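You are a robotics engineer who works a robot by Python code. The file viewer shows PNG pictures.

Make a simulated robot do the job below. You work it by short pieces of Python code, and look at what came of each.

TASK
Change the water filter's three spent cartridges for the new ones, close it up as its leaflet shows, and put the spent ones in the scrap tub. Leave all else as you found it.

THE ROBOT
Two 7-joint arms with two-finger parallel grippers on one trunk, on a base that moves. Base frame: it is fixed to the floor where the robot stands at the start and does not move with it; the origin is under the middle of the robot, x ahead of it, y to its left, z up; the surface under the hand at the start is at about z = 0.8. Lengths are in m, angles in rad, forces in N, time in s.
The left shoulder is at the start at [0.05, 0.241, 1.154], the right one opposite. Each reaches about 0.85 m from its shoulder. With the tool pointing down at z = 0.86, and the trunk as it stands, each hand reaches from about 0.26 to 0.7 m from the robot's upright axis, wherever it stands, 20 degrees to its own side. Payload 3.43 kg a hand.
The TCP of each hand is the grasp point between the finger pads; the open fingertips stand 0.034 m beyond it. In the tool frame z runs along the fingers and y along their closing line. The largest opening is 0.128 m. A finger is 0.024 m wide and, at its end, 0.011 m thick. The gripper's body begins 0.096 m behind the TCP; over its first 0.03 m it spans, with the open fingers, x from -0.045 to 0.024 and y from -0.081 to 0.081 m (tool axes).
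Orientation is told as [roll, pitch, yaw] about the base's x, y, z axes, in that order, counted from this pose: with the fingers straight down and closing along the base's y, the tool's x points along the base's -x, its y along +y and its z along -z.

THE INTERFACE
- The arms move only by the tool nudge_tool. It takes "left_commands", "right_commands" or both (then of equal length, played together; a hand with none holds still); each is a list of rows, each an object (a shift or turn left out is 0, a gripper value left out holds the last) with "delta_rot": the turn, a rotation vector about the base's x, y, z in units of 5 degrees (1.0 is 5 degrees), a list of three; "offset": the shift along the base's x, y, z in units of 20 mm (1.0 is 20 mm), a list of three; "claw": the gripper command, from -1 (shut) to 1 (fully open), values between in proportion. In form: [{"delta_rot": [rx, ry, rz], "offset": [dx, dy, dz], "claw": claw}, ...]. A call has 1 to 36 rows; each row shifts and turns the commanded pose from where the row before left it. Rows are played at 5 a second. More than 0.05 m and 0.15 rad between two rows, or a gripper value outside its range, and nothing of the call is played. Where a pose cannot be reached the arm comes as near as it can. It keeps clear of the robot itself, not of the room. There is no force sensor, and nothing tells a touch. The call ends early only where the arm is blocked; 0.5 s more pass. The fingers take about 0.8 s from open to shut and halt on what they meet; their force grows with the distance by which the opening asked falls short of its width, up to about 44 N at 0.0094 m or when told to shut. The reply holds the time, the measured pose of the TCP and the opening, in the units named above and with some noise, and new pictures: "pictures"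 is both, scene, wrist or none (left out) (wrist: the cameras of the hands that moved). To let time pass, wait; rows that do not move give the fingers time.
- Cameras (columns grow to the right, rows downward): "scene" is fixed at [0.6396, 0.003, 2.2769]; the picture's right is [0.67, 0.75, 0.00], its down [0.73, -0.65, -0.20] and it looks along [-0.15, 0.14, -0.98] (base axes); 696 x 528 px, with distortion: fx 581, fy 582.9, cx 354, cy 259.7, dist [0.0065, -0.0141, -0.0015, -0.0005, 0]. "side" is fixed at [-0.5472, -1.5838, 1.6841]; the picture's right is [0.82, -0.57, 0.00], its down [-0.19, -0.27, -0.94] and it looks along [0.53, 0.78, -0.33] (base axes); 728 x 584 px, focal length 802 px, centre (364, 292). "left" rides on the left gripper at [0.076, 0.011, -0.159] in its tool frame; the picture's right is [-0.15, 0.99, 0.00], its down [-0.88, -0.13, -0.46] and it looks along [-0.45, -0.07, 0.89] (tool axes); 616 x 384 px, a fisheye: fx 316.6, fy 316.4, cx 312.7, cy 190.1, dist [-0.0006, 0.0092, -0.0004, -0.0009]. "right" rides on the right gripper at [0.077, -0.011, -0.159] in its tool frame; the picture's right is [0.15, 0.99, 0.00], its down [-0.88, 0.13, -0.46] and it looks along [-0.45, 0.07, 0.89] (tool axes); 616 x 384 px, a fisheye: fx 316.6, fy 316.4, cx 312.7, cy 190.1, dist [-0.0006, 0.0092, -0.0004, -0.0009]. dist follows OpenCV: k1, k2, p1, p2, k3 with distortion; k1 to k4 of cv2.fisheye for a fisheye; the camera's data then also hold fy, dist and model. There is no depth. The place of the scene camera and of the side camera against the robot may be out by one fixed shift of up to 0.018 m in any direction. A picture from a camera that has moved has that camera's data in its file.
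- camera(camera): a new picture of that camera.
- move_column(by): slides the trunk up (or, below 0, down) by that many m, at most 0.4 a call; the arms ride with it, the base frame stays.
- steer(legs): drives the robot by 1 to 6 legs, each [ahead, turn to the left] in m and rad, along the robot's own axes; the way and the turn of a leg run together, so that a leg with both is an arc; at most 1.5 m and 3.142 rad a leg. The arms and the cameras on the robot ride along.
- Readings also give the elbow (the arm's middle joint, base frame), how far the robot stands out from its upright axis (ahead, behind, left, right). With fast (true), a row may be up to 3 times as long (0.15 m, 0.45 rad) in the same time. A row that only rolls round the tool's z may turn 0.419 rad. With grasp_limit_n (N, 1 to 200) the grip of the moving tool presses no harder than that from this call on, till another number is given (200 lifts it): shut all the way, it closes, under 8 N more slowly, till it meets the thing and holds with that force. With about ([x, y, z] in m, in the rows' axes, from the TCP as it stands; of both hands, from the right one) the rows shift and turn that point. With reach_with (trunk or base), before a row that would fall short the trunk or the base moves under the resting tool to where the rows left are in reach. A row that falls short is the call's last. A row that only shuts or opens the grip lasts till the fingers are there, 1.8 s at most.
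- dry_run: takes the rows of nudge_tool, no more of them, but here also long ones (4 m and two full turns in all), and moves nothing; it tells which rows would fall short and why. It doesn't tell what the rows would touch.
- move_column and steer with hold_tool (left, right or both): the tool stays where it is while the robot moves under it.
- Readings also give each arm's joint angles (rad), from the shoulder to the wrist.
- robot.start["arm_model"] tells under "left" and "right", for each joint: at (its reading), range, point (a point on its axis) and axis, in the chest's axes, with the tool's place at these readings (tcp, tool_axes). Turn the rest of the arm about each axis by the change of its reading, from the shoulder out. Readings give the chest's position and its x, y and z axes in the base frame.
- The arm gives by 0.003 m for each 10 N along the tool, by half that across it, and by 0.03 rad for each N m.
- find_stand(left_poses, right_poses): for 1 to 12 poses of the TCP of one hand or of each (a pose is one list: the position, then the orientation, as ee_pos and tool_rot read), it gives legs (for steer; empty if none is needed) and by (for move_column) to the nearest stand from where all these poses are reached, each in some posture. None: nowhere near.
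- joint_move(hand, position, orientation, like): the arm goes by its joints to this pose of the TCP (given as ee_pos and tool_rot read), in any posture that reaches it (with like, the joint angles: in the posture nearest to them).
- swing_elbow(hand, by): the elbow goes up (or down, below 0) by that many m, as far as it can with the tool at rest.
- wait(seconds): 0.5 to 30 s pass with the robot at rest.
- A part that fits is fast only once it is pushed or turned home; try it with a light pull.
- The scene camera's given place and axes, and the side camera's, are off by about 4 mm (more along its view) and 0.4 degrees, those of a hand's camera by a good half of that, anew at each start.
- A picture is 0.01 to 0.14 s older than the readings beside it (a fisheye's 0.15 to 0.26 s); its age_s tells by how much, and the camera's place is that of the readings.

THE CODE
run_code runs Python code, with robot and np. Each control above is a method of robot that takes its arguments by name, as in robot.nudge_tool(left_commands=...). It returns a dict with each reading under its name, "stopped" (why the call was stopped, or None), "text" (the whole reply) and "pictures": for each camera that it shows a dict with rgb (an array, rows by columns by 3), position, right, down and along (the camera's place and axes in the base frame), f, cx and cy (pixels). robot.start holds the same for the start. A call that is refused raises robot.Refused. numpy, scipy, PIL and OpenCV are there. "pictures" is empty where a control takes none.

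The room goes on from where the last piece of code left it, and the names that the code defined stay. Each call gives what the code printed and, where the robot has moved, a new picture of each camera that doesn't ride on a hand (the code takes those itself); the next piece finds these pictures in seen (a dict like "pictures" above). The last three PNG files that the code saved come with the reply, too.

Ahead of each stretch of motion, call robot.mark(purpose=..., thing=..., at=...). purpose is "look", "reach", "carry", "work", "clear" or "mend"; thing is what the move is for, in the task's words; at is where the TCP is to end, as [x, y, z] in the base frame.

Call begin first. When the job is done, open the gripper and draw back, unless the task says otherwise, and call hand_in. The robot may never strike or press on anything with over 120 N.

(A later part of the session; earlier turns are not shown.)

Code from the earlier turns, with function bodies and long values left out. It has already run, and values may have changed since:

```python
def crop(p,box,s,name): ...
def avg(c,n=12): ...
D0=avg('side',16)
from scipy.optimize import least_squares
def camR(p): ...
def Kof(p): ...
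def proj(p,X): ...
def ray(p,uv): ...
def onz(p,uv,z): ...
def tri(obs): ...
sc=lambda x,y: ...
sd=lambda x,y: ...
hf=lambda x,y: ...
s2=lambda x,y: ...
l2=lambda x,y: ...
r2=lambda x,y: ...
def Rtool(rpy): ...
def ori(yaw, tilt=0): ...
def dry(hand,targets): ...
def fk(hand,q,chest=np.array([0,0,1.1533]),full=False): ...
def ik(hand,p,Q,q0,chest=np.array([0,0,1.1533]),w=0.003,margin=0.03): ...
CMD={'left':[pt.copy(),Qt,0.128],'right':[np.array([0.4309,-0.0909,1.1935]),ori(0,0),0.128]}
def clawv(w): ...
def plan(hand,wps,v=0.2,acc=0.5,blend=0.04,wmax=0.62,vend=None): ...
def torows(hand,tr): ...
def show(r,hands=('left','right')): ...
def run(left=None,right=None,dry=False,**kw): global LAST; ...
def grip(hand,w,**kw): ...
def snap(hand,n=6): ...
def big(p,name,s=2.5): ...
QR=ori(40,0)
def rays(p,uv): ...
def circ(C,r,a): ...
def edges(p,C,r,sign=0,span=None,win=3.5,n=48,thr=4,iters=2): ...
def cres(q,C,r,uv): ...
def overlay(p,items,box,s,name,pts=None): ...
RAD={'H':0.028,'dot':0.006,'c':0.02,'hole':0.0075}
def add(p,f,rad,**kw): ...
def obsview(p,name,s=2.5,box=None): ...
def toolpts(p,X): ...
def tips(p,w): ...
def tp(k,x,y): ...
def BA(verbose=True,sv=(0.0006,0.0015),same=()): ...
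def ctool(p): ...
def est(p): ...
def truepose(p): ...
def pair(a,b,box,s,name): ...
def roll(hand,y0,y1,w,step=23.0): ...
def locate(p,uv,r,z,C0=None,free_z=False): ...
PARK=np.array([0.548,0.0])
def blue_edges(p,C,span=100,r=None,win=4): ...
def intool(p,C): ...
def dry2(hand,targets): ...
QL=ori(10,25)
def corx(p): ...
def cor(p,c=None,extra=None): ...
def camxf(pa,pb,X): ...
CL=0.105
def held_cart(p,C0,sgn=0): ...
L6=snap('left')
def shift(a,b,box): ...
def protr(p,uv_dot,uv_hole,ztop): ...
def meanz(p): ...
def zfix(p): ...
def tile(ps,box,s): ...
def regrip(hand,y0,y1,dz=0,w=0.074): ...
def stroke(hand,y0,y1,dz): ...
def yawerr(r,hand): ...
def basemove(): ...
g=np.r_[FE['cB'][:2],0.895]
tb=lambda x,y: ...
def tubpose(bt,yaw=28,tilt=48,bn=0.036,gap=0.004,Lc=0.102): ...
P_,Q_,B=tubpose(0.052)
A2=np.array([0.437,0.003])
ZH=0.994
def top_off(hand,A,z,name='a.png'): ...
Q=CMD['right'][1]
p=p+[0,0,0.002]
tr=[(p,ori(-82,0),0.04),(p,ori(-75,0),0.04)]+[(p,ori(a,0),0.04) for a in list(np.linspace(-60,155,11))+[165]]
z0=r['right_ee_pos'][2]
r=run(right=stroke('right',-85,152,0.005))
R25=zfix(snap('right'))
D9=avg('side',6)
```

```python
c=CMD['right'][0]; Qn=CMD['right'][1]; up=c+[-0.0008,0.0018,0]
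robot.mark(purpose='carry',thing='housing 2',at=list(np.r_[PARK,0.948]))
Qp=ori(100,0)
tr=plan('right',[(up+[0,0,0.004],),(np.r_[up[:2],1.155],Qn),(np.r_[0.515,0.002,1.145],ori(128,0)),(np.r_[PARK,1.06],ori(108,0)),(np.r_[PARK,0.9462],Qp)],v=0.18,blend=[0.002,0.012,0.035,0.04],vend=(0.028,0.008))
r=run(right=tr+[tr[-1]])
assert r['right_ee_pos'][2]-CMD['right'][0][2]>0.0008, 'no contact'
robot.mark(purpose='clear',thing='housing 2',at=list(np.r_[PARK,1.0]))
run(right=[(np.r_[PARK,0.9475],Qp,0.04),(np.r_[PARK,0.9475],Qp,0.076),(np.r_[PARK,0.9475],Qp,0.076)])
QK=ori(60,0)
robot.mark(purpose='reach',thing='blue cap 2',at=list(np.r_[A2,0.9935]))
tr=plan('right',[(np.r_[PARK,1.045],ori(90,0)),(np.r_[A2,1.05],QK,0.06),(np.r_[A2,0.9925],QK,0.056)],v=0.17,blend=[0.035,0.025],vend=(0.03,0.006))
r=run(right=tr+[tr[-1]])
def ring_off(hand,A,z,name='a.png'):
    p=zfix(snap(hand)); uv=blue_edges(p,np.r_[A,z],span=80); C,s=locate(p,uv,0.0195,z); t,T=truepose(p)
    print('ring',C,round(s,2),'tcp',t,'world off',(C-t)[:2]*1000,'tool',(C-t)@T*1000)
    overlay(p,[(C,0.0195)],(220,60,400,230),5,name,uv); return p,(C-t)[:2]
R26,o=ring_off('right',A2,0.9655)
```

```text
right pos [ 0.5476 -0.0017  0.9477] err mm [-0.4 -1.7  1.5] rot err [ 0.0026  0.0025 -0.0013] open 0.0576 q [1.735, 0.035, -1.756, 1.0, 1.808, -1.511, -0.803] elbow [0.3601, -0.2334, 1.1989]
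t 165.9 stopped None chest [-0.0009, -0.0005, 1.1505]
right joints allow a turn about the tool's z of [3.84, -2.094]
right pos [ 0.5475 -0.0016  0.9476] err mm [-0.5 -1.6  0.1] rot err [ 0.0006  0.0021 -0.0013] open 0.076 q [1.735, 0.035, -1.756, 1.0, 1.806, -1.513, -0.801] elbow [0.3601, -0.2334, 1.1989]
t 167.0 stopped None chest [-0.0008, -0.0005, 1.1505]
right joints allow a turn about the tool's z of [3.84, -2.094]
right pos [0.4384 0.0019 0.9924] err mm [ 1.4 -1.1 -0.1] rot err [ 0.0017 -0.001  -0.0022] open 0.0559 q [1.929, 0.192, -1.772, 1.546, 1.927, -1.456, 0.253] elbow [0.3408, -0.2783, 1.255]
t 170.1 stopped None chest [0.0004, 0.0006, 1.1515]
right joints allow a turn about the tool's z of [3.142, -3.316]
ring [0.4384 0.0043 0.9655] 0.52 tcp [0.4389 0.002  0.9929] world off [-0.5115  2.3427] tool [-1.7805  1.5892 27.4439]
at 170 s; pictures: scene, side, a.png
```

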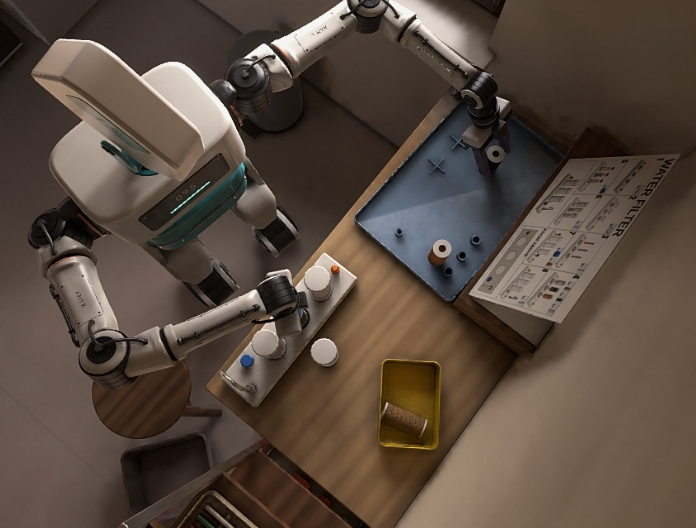

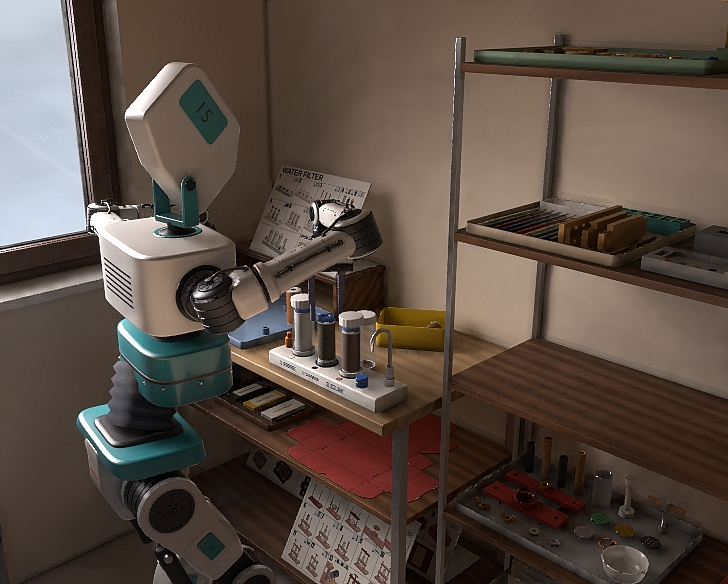

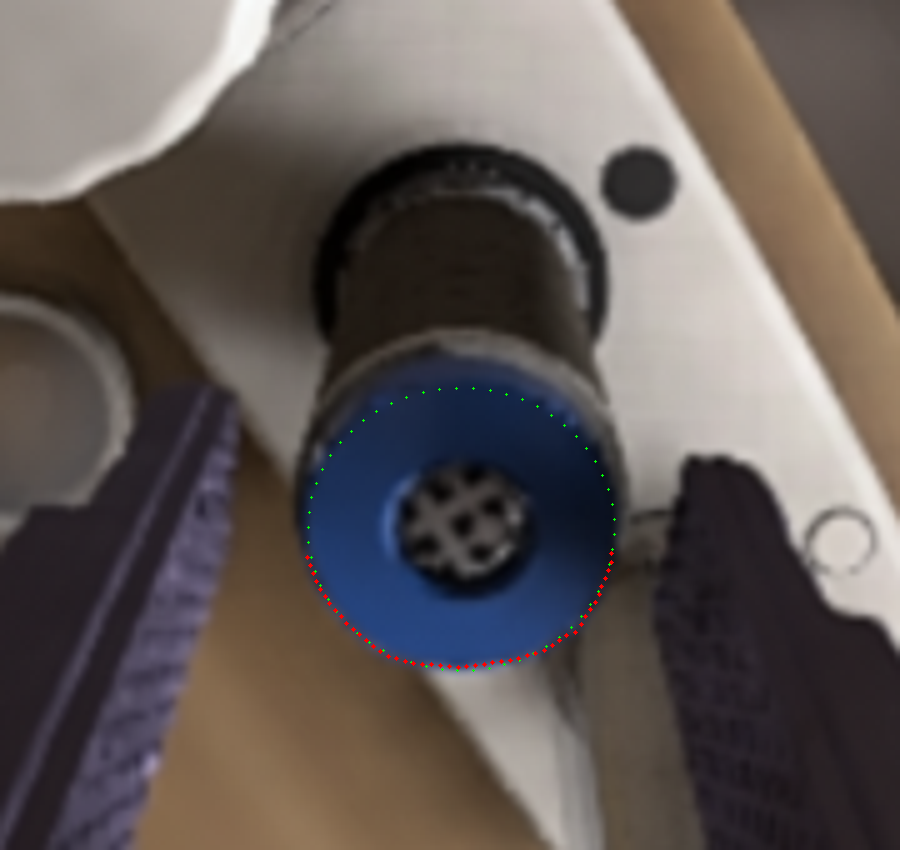

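```python
robot.mark(purpose='work',thing='blue cap 2',at=list(np.r_[A2,0.995]))
pk=CMD['right'][0]+[-0.0006,0.002,0]
r=run(right=[(pk,QK,0.046),(pk,QK,0.025)]); z0=r['right_ee_pos'][2]
Ra=snap('right')
r=run(right=[(pk+[0,0,0.0015],QK,0.025)]*3); print('rise',r['right_ee_pos'][2]-z0)
Rb=snap('right')
print('tube',shift(Ra,Rb,(301,152,321,170)),'dot',shift(Ra,Rb,(333,82,361,110)))
pair(Ra,Rb,(260,80,370,205),6.5,'a.png')
```

```text
right pos [0.4384 0.0043 0.9928] err mm [ 2.  -0.7  0.3] rot err [ 0.0022 -0.0001 -0.0022] open 0.0375 q [1.927, 0.187, -1.77, 1.545, 1.927, -1.457, 0.255] elbow [0.3403, -0.2813, 1.2556]
t 171.0 stopped None chest [0.0004, 0.0006, 1.1515]
right joints allow a turn about the tool's z of [3.142, -3.316]
right pos [0.4376 0.0041 0.9956] err mm [ 1.2 -0.9  1.6] rot err [ 0.0022 -0.0001 -0.0022] open 0.0375 q [1.93, 0.187, -1.768, 1.543, 1.93, -1.461, 0.255] elbow [0.3411, -0.2795, 1.2569]
t 171.7 stopped None chest [0.0004, 0.0006, 1.1515]
right joints allow a turn about the tool's z of [3.142, -3.316]
rise 0.0028000000000000247
tube [-0.3798 -1.1045] dot [-0.4818 -0.3759]
at 172 s; pictures: scene, side, a.png
```

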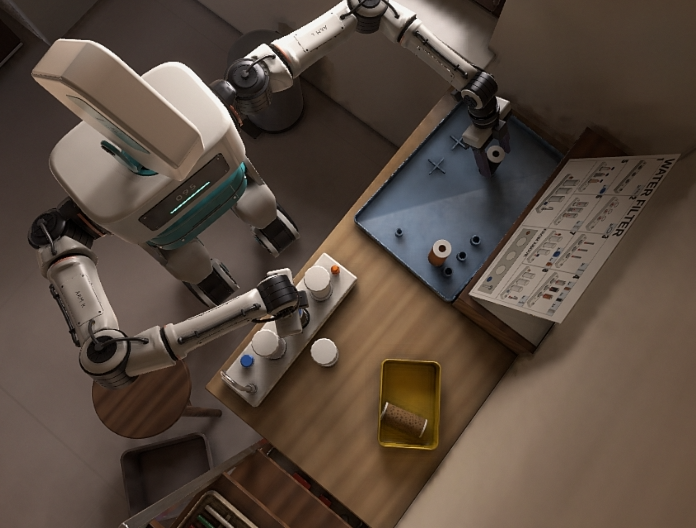

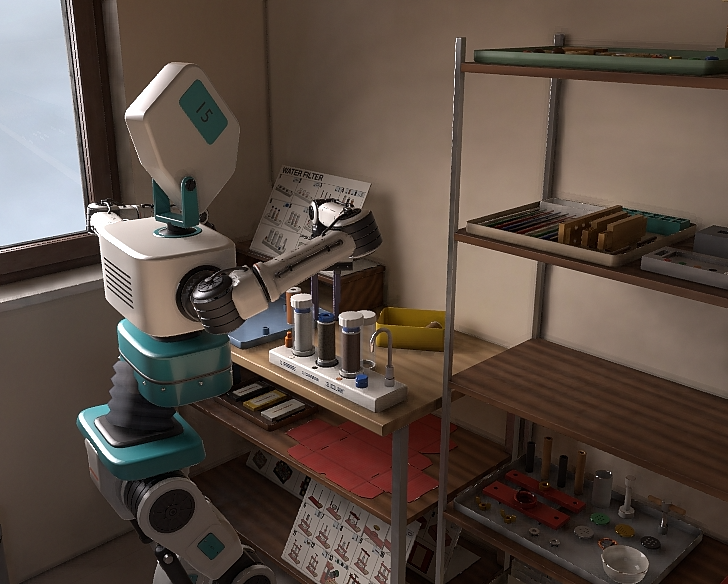

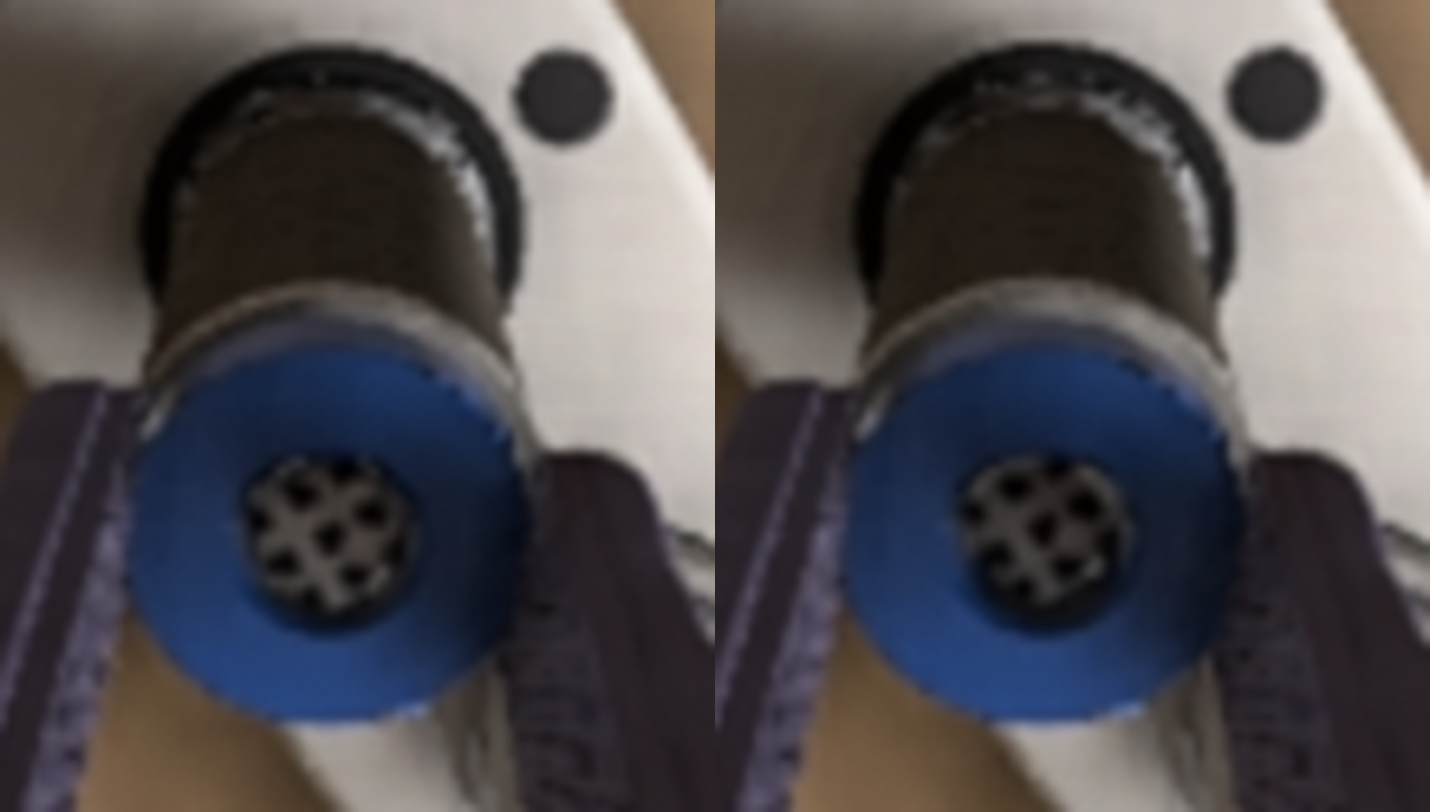

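```python
S2=avg('scene',6); S2['hand']='scene'
uv=edges(S2,np.r_[0.548,-0.003,0.9505],RAD['H'],sign=1,span=110,win=3); PH,s=locate(S2,uv,RAD['H'],0.9505); print(PH,s)
Qp=ori(50,0)
pp=np.r_[PH[:2]+[-0.0005,0.001],0.9855]
robot.mark(purpose='carry',thing='blue cap 2',at=list(pp))
tr=plan('right',[(np.r_[pk[:2],1.035],QK),(np.r_[pp[:2],1.03],Qp),(pp,Qp)],v=0.15,blend=[0.018,0.022],vend=(0.03,0.006))
run(right=tr+[tr[-1]])
R27=snap('right'); crop(R27,(200,40,420,260),3,'b.png')
robot.mark(purpose='clear',thing='blue cap 2',at=list(pp+[0,0,0.03]))
run(right=[(pp+[0,0,0.0005],Qp,0.04),(pp+[0,0,0.0005],Qp,0.064),(pp+[0,0,0.0005],Qp,0.064)])
A2=np.array([0.4376,0.0038])
robot.mark(purpose='reach',thing='spent cartridge 2',at=list(np.r_[A2,0.955]))
tr=plan('right',[(pp+[0,0,0.055],Qp),(np.r_[A2+[-0.001,0.0008],1.045],QR),(np.r_[A2+[-0.001,0.0008],0.955],QR)],v=0.17,blend=[0.03,0.025],vend=(0.035,0.007))
run(right=tr+[tr[-1]])
def seat_off(hand,A,name='a.png'):
    p=zfix(snap(hand)); uo=edges(p,np.r_[A,0.8407],RAD['O'],sign=-1,span=-85); O,s=locate(p,uo,RAD['O'],0.8407,np.r_[A,0.8407]); t,T=truepose(p)
    print('seat',O,round(s,2),'tcp',t,'world off',(O-t)[:2]*1000)
    overlay(p,[(np.r_[O[:2],0.957],RAD['c']),(np.r_[O[:2],0.9637],0.008)],(220,60,400,240),5,name,uo); return p,(O-t)[:2],O
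R28,o,O=seat_off('right',A2)
```

```text
[ 0.5485 -0.0029  0.9505] 0.18632625601088565
right pos [ 0.5501 -0.0034  0.9879] err mm [ 2.1 -1.5  2.4] rot err [ 0.0001 -0.0014  0.0043] open 0.0375 q [1.827, 0.023, -1.801, 0.972, 1.909, -1.538, 0.04] elbow [0.3505, -0.2287, 1.2281]
t 174.0 stopped None chest [0.0003, -0.0, 1.1532]
right joints allow a turn about the tool's z of [3.142, -2.967]
right pos [ 0.55   -0.0034  0.9879] err mm [ 2.  -1.5  1.9] rot err [ 0.0001 -0.0014  0.0043] open 0.0645 q [1.827, 0.023, -1.801, 0.972, 1.909, -1.538, 0.04] elbow [0.3505, -0.2287, 1.2281]
t 175.2 stopped None chest [0.0003, -0.0, 1.1532]
right joints allow a turn about the tool's z of [3.142, -2.967]
right pos [0.4359 0.0031 0.9555] err mm [-0.7 -1.5  0.5] rot err [ 0.0019 -0.0023  0.0049] open 0.0645 q [1.899, 0.182, -1.843, 1.574, 1.899, -1.368, 0.613] elbow [0.3434, -0.2799, 1.2461]
t 177.7 stopped None chest [0.0004, -0.0006, 1.1512]
right joints allow a turn about the tool's z of [2.793, -3.665]
seat [0.4371 0.0034 0.8407] 0.15 tcp [0.4365 0.0036 0.9562] world off [ 0.589  -0.1659]
at 178 s; pictures: scene, side, b.png, a.png
```

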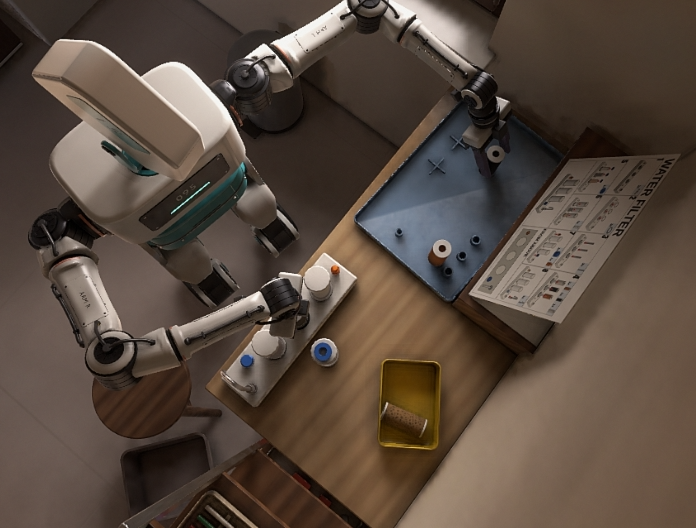

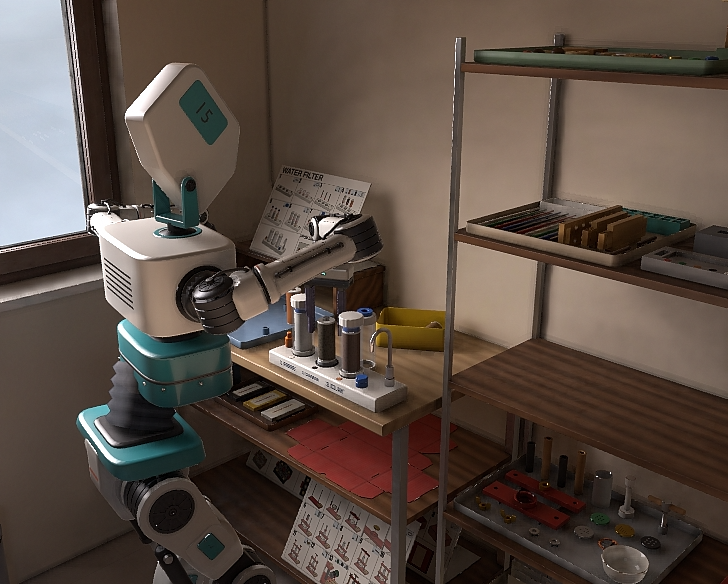

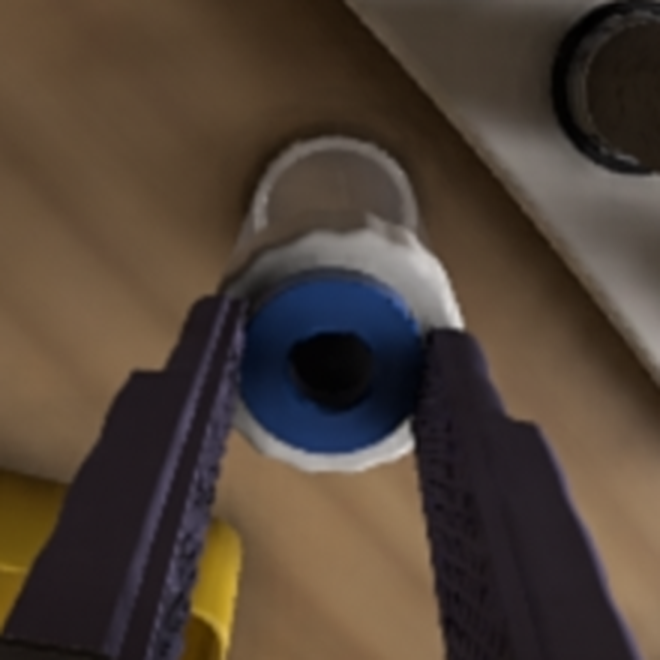

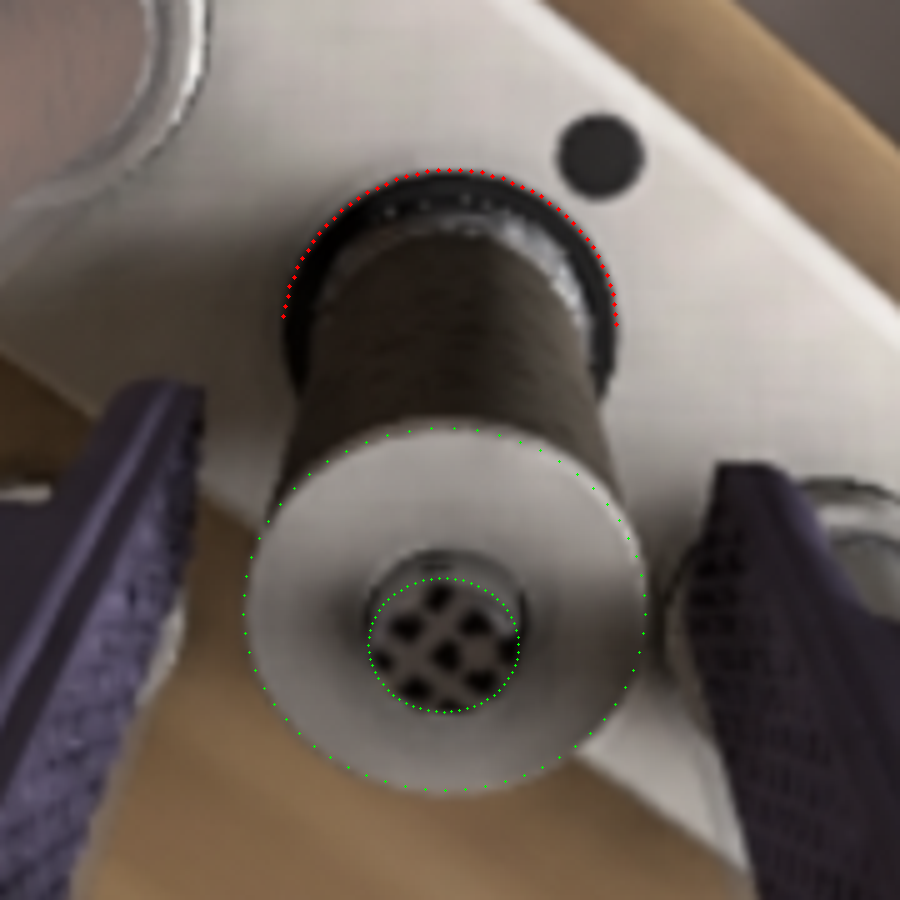

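```python
robot.mark(purpose='work',thing='spent cartridge 2',at=list(np.r_[A2,0.957]))
pc=CMD['right'][0]+[0.0005,0.0002,0]
r=run(right=[(pc,QR,0.052),(pc,QR,0.03)]); z0=r['right_ee_pos'][2]; Ra=snap('right')
r=run(right=[(pc+[0,0,0.0015],QR,0.03)]*3); print('rise',r['right_ee_pos'][2]-z0); Rb=snap('right')
print('tube',shift(Ra,Rb,(299,180,321,200)),'dot',shift(Ra,Rb,(326,78,354,106)))
pair(Ra,Rb,(260,80,370,225),6.5,'a.png')
```

```text
right pos [0.4385 0.0031 0.9569] err mm [ 1.4 -1.7  1.9] rot err [ 0.0035 -0.001   0.0049] open 0.0428 q [1.897, 0.18, -1.843, 1.567, 1.901, -1.368, 0.607] elbow [0.3434, -0.2799, 1.2461]
t 178.9 stopped None chest [0.0004, -0.0005, 1.1512]
right joints allow a turn about the tool's z of [2.793, -3.665]
right pos [0.4375 0.0045 0.9584] err mm [ 0.4 -0.3  1.9] rot err [ 0.0019 -0.0023  0.0049] open 0.0428 q [1.899, 0.18, -1.84, 1.567, 1.901, -1.372, 0.607] elbow [0.3466, -0.279, 1.2459]
t 179.6 stopped None chest [0.0005, -0.0005, 1.1512]
right joints allow a turn about the tool's z of [2.793, -3.665]
rise 0.0015000000000000568
tube [ 0.0595 -1.0801] dot [ 0.0641 -0.1467]
at 180 s; pictures: scene, side, a.png
```

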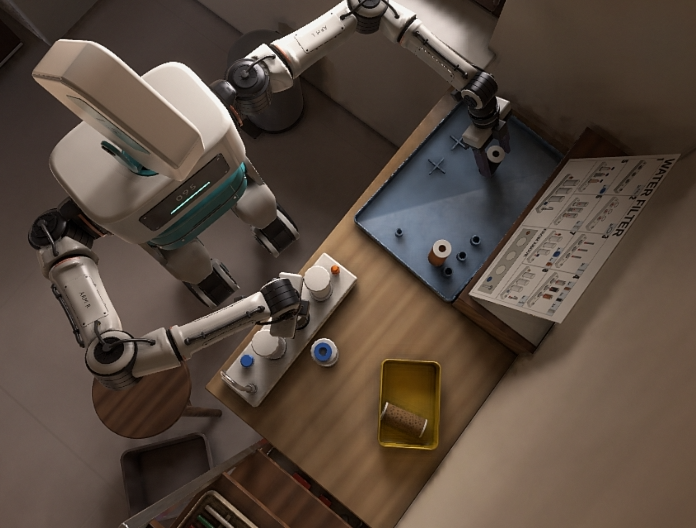

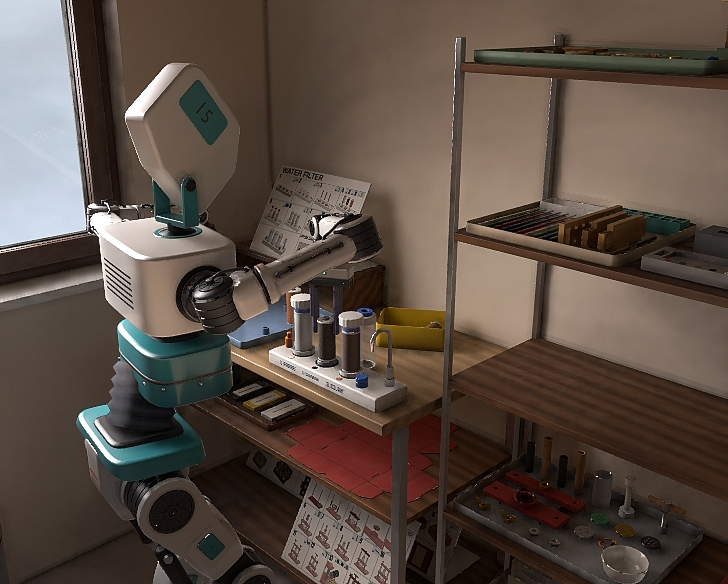

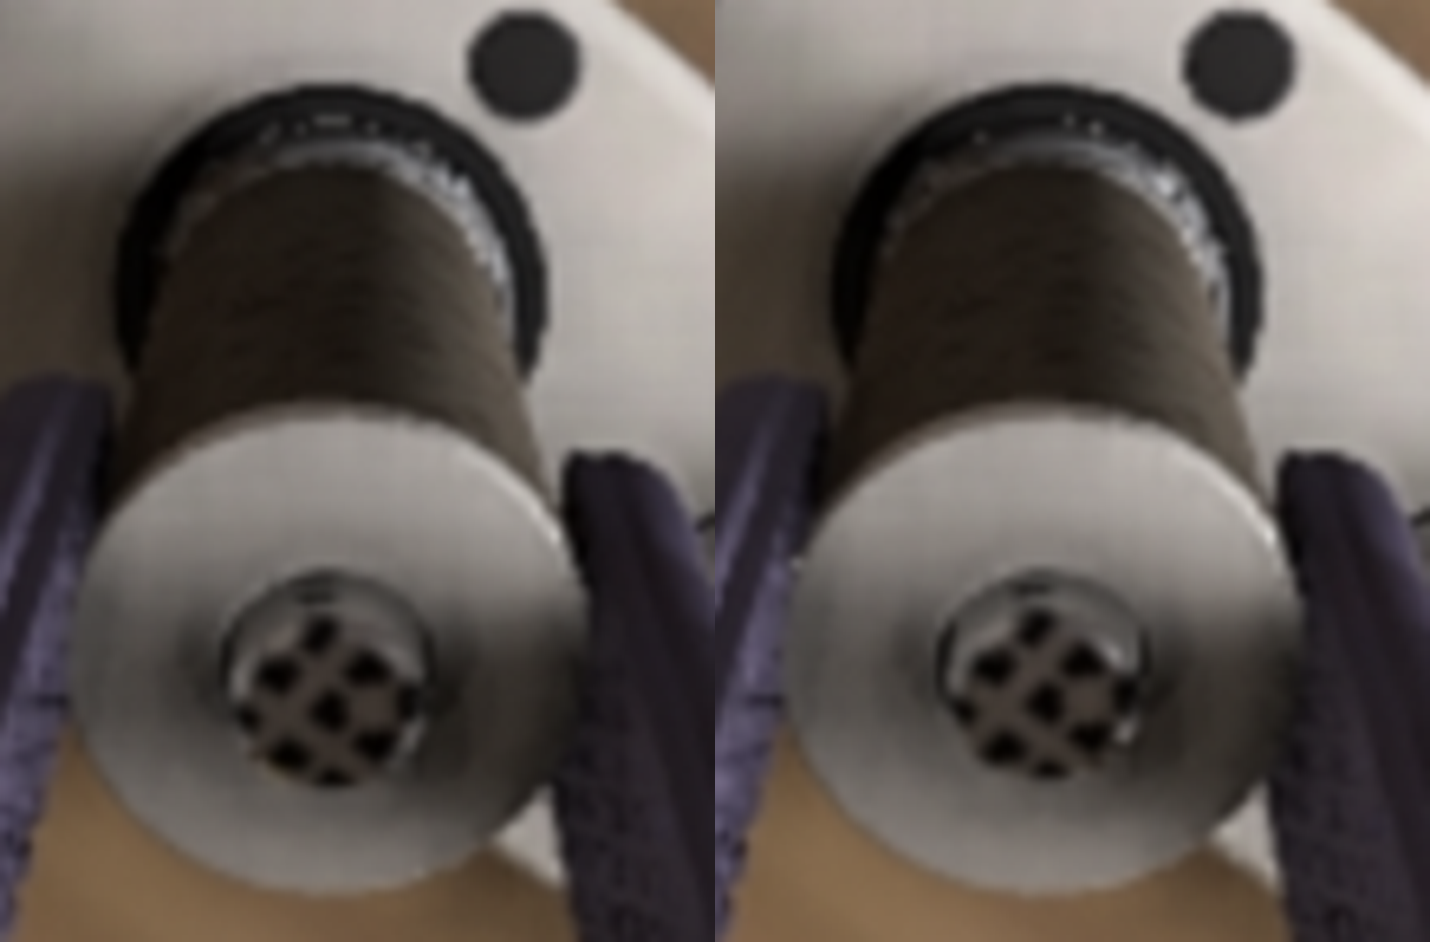

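```python
WAIT=np.array([0.41,-0.29,1.12])
robot.mark(purpose='carry',thing='spent cartridge 2',at=list(WAIT))
tr=plan('right',[(np.r_[pc[:2],1.135],QR),(WAIT,ori(25,0))],v=0.17,acc=0.35,blend=0.035)
run(right=tr)
robot.mark(purpose='reach',thing='new black cartridge',at=list(g))
g2=CMD['left'][0]+[0.0015,-0.0012,0]
run(left=[(g2,QL,0.058),(g2,QL,0.03)])
L21=zfix(snap('left'))
A2=np.array([0.4373,0.0034])
hov=np.r_[A2,1.102]
robot.mark(purpose='carry',thing='new black cartridge',at=list(hov))
tr=plan('left',[(g2+[0,0,0.06],),([0.455,0.50,1.08],),(np.r_[A2+[-0.005,0.04],1.122],),(hov,)],v=0.21,blend=[0.04,0.08,0.03],vend=(0.035,0.006))
run(left=tr+[tr[-1]])
L22=zfix(snap('left'))
def cart_align(pg,ph,A,Cg):
    uh=edges(pg,Cg,RAD['hole'],sign=-1,win=5); uo=edges(pg,Cg,RAD['c'],sign=0,span=65,win=5,thr=2); q=cor(pg)
    f=least_squares(lambda x:np.r_[cres(q,x,RAD['c'],uo),cres(q,x,RAD['hole'],uh),(x[2]-0.909)/0.0003],Cg,x_scale=1e-3,loss='soft_l1',f_scale=0.5); Cg=f.x
    ub=edges(pg,Cg-[0,0,CL],RAD['c'],sign=0,span=-70,win=3,thr=2); Bg,s=locate(pg,ub,RAD['c'],Cg[2]-CL,Cg); print('at grasp: top',Cg,'bottom',Bg,round(s,2),'tcp',truepose(pg)[0])
    C0=camxf(pg,ph,Cg); B0=camxf(pg,ph,Bg)
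    C,B,uv,s=held_cart(ph,C0); print('hover: top',C0,C,'bottom',B0,B,s,'tcp',truepose(ph)[0])
    uo=edges(ph,np.r_[A,0.8407],RAD['O'],sign=-1,span=list(range(-110,-28,4))+list(range(28,111,4)),win=3); O,s=locate(ph,uo,RAD['O'],0.8407,np.r_[A,0.8407]); print('seat',O,round(s,2))
    overlay(ph,[(B,RAD['c']),(np.r_[O[:2],0.9637],0.008),(np.r_[O[:2],0.852],0.008)],(255,0,365,120),9,'a.png',np.vstack([uv,uo]))
    return C,B,O
C,B,O=cart_align(L21,L22,A2,np.r_[0.4665,0.6332,0.909])
```

```text
right pos [ 0.4112 -0.2926  1.1189] err mm [ 1.2 -2.6 -1.1] rot err [ 0.0001  0.0045 -0.0003] open 0.0428 q [2.232, 0.979, -1.766, 1.765, 2.007, -1.85, 0.377] elbow [0.2004, -0.4853, 1.262]
t 183.4 stopped None chest [0.0, -0.0006, 1.1525]
right joints allow a turn about the tool's z of [2.793, -3.316]
left pos [0.4662 0.6336 0.8939] err mm [-1.7  0.  -1.1] rot err [0.0053 0.0013 0.    ] open 0.0429 q [1.522, 1.546, -1.656, 1.396, 1.578, -1.0, 0.024] elbow [0.0786, 0.5527, 1.1478]
t 184.4 stopped None chest [-0.0002, -0.0006, 1.1525]
left joints allow a turn about the tool's z of [2.967, -2.967]
left pos [0.4384 0.0027 1.1017] err mm [ 1.1 -0.7 -0.3] rot err [0.0044 0.0011 0.0016] open 0.0429 q [1.986, 0.201, -1.47, 1.759, 1.576, -1.747, 1.717] elbow [0.3324, 0.2816, 1.2782]
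t 188.9 stopped None chest [-0.0001, -0.0008, 1.1526]
left joints allow a turn about the tool's z of [4.712, -1.222]
at grasp: top [0.4667 0.6331 0.9091] bottom [0.4696 0.6334 0.8041] 0.26 tcp [0.4657 0.6328 0.8948]
hover: top [0.4388 0.0032 1.1158] [0.4391 0.0033 1.1155] bottom [0.4415 0.003  1.0108] [0.4417 0.003  1.0105] (np.float64(0.43431897914086465), np.float64(0.2545278418779075)) tcp [0.4377 0.0029 1.1015]
seat [ 0.4399 -0.0002  0.8407] 0.18
at 189 s; pictures: scene, side, a.png
```

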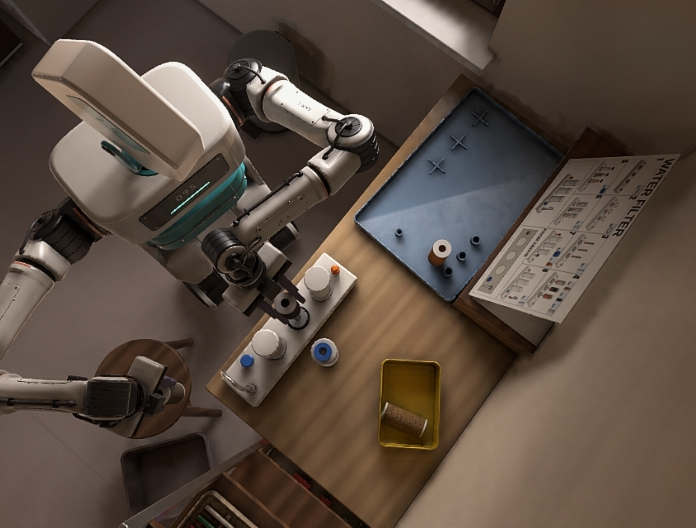

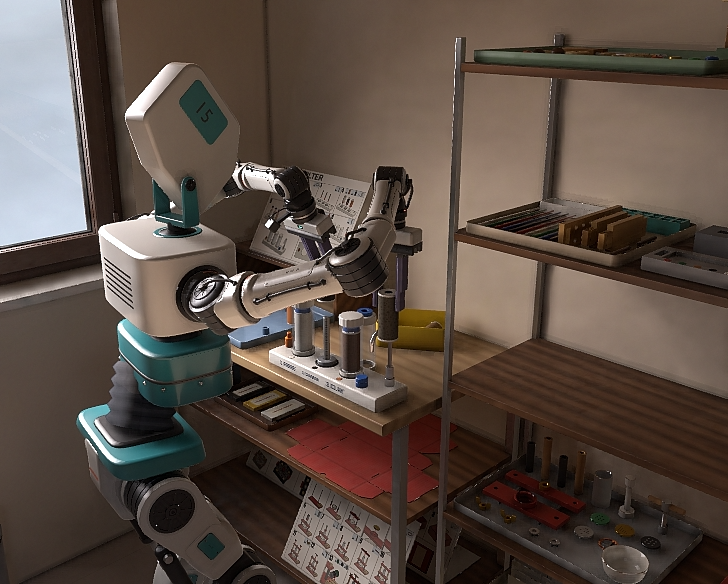

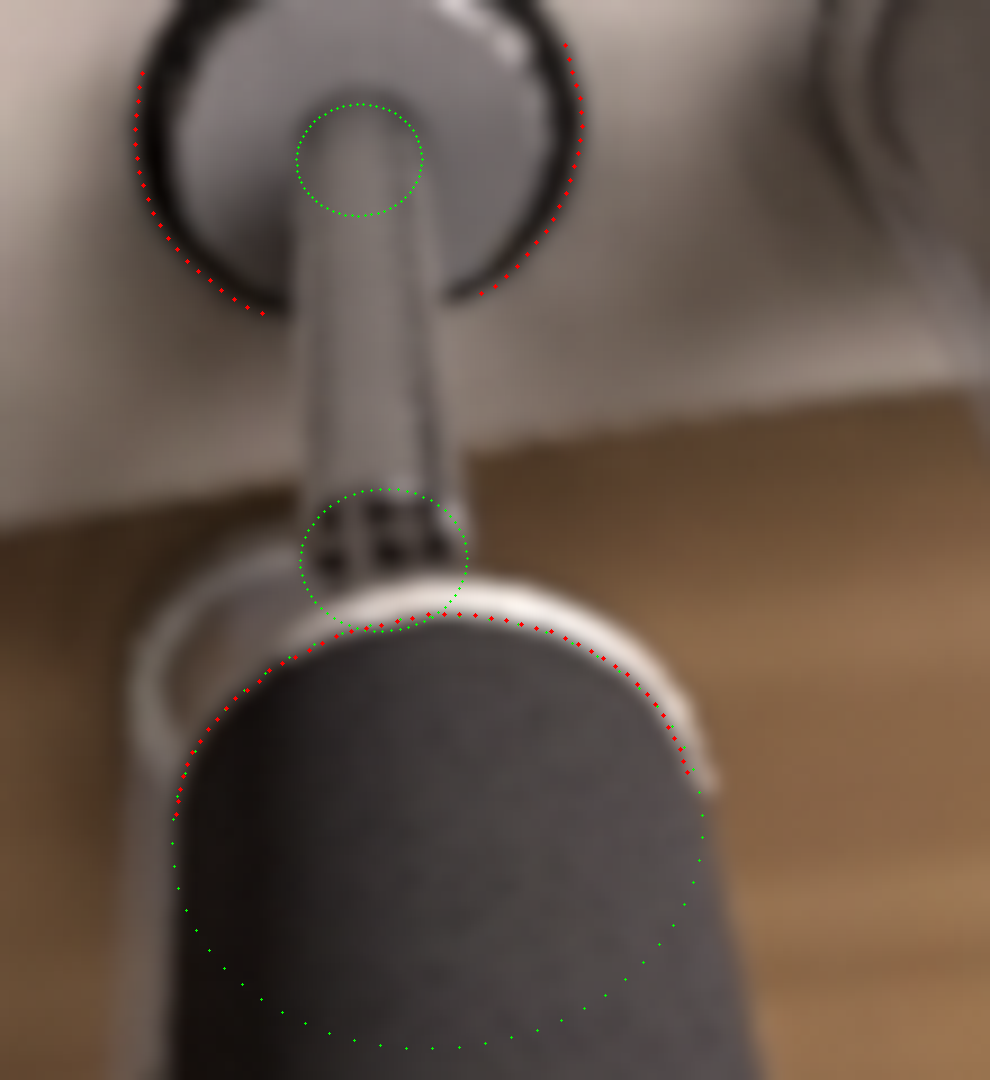

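```python
p=CMD['left'][0]+[-0.001,0.0003,-0.033]
tr=plan('left',[(p,)],v=0.06,vend=(0.012,0.003)); run(left=tr+[tr[-1]])
L23=zfix(snap('left'))
def cart_align2(pg,ph,A,Cg,name='a.png'):
    C0=camxf(pg,ph,Cg); B0=camxf(pg,ph,Cg-[0,0,CL])
    ub=edges(ph,B0,RAD['c'],sign=1,span=-45,win=3); B,s=locate(ph,ub,RAD['c'],B0[2],B0); print('top',C0,'bottom pred',B0,'seen',B,round(s,2),'tcp',truepose(ph)[0])
    uo=edges(ph,np.r_[A,0.8407],RAD['O'],sign=-1,span=list(range(45,316,5)),win=3); O,s=locate(ph,uo,RAD['O'],0.8407,np.r_[A,0.8407]); print('seat',O,round(s,2))
    overlay(ph,[(B0,RAD['c']),(np.r_[O[:2],0.92],0.008),(np.r_[O[:2],0.852],0.008)],(255,0,365,120),9,name,np.vstack([ub,uo]))
    return B0,B,O
Cg=np.array([0.4667,0.6331,0.9091])
B0,B,O=cart_align2(L21,L23,A2,Cg)
```

```text
left pos [0.4363 0.003  1.067 ] err mm [ 0.  -0.7 -2. ] rot err [0.0035 0.001  0.0012] open 0.0429 q [1.934, 0.211, -1.506, 1.822, 1.524, -1.71, 1.766] elbow [0.3362, 0.2839, 1.2623]
t 190.2 stopped None chest [-0.0001, -0.0006, 1.1526]
left joints allow a turn about the tool's z of [4.712, -1.222]
top [0.4365 0.0039 1.082 ] bottom pred [0.4361 0.0033 0.9771] seen [0.4358 0.0037 0.9771] 0.21 tcp [0.4355 0.0035 1.0677]
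seat [0.4384 0.0019 0.8407] 0.22
at 190 s; pictures: scene, side, a.png
```

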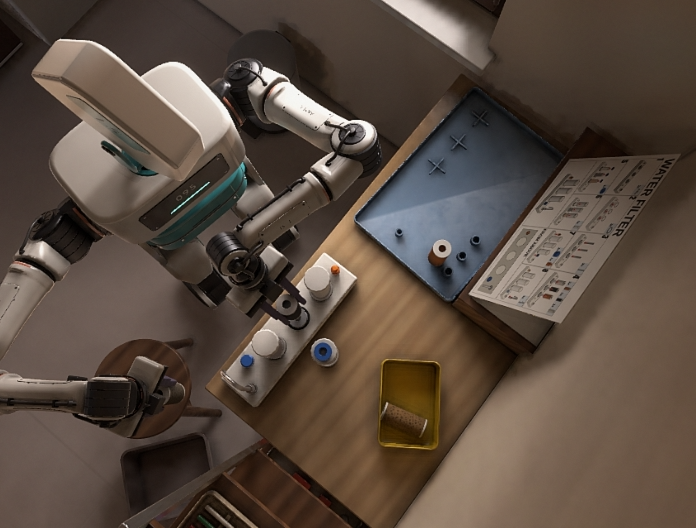

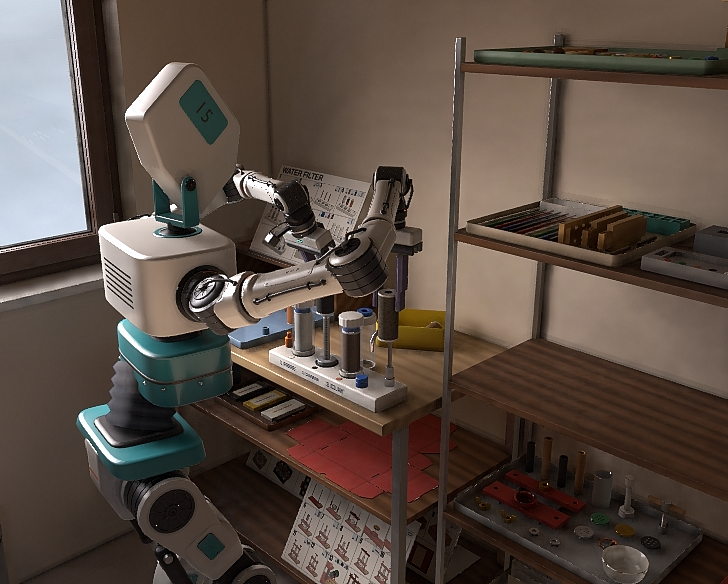

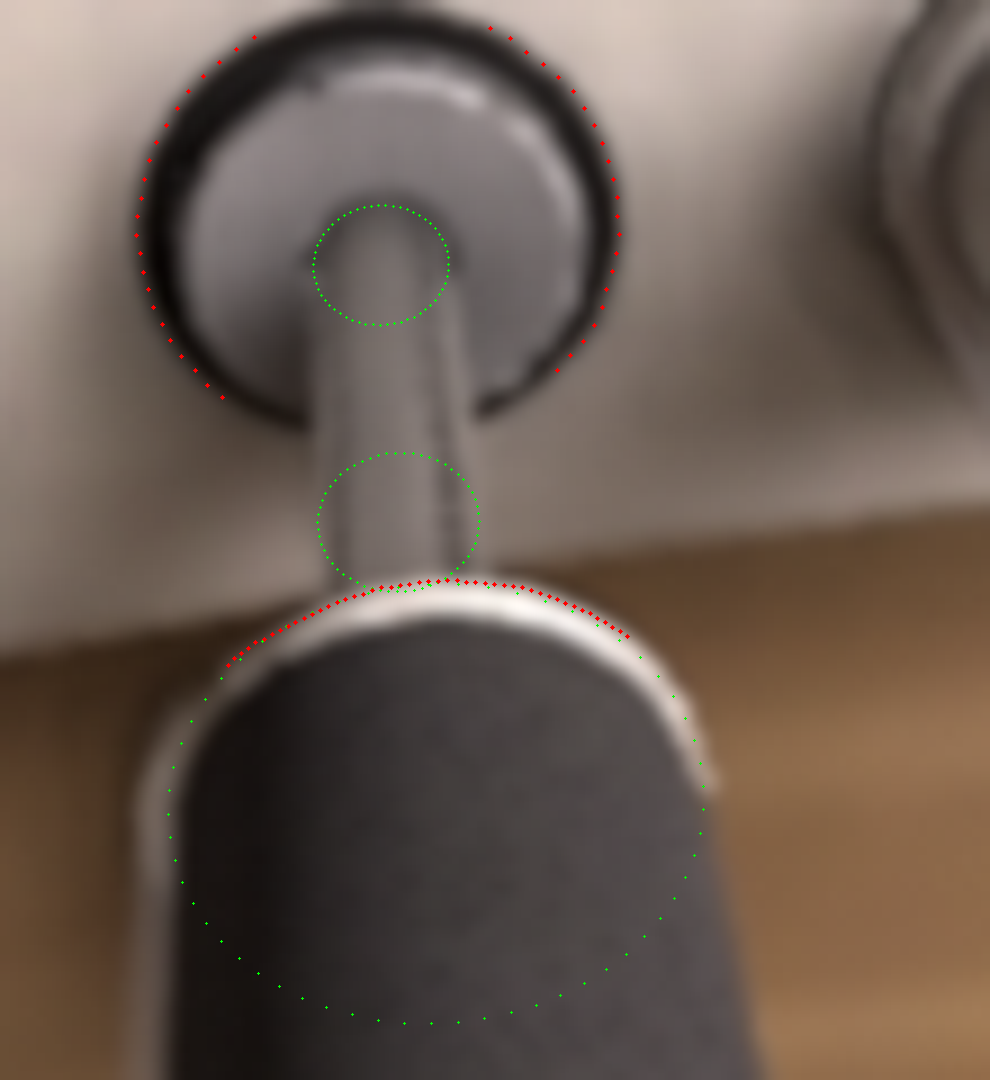

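```python
def insert_cart(A,corr,name,zseat=0.9433):
    p=CMD['left'][0]+np.r_[corr,0]
    robot.mark(purpose='work',thing=name,at=list(np.r_[A,zseat]))
    tr=plan('left',[(p+[0,0,-0.004],),(p+[0,0,-0.021],)],v=0.025,blend=0.002)
    r=run(left=tr); e=r['left_ee_pos'][2]-CMD['left'][0][2]
    if e>0.0022: print('RESISTANCE',e); return False
    tr=plan('left',[(np.r_[p[:2],zseat-0.0035],)],v=0.10,vend=(0.02,0.007)); r=run(left=tr+[tr[-1]])
    return True
ok=insert_cart(A2,[0.0017,-0.001],'new black cartridge')
L24=snap('left'); pair(L6,L24,(230,20,400,240),4,'a.png'); D8=avg('side',8); pair(D0,D8,(300,295,370,385),10,'b.png')
```

```text
left pos [0.4375 0.0017 1.0476] err mm [-0.5 -1.  -0.4] rot err [0.0044 0.0011 0.0016] open 0.0429 q [1.913, 0.208, -1.552, 1.838, 1.494, -1.67, 1.785] elbow [0.3396, 0.2856, 1.2567]
t 191.6 stopped None chest [0.0006, -0.0011, 1.151]
left joints allow a turn about the tool's z of [4.712, -1.222]
left pos [0.4373 0.0031 0.9444] err mm [-0.7  0.4  4.6] rot err [ 0.0022 -0.0023  0.0013] open 0.0429 q [1.745, 0.194, -1.717, 1.902, 1.281, -1.548, 1.901] elbow [0.3563, 0.2822, 1.2009]
t 193.5 stopped None chest [-0.0011, 0.0008, 1.1519]
left joints allow a turn about the tool's z of [4.887, -1.222]
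at 194 s; pictures: scene, side, a.png, b.png
```

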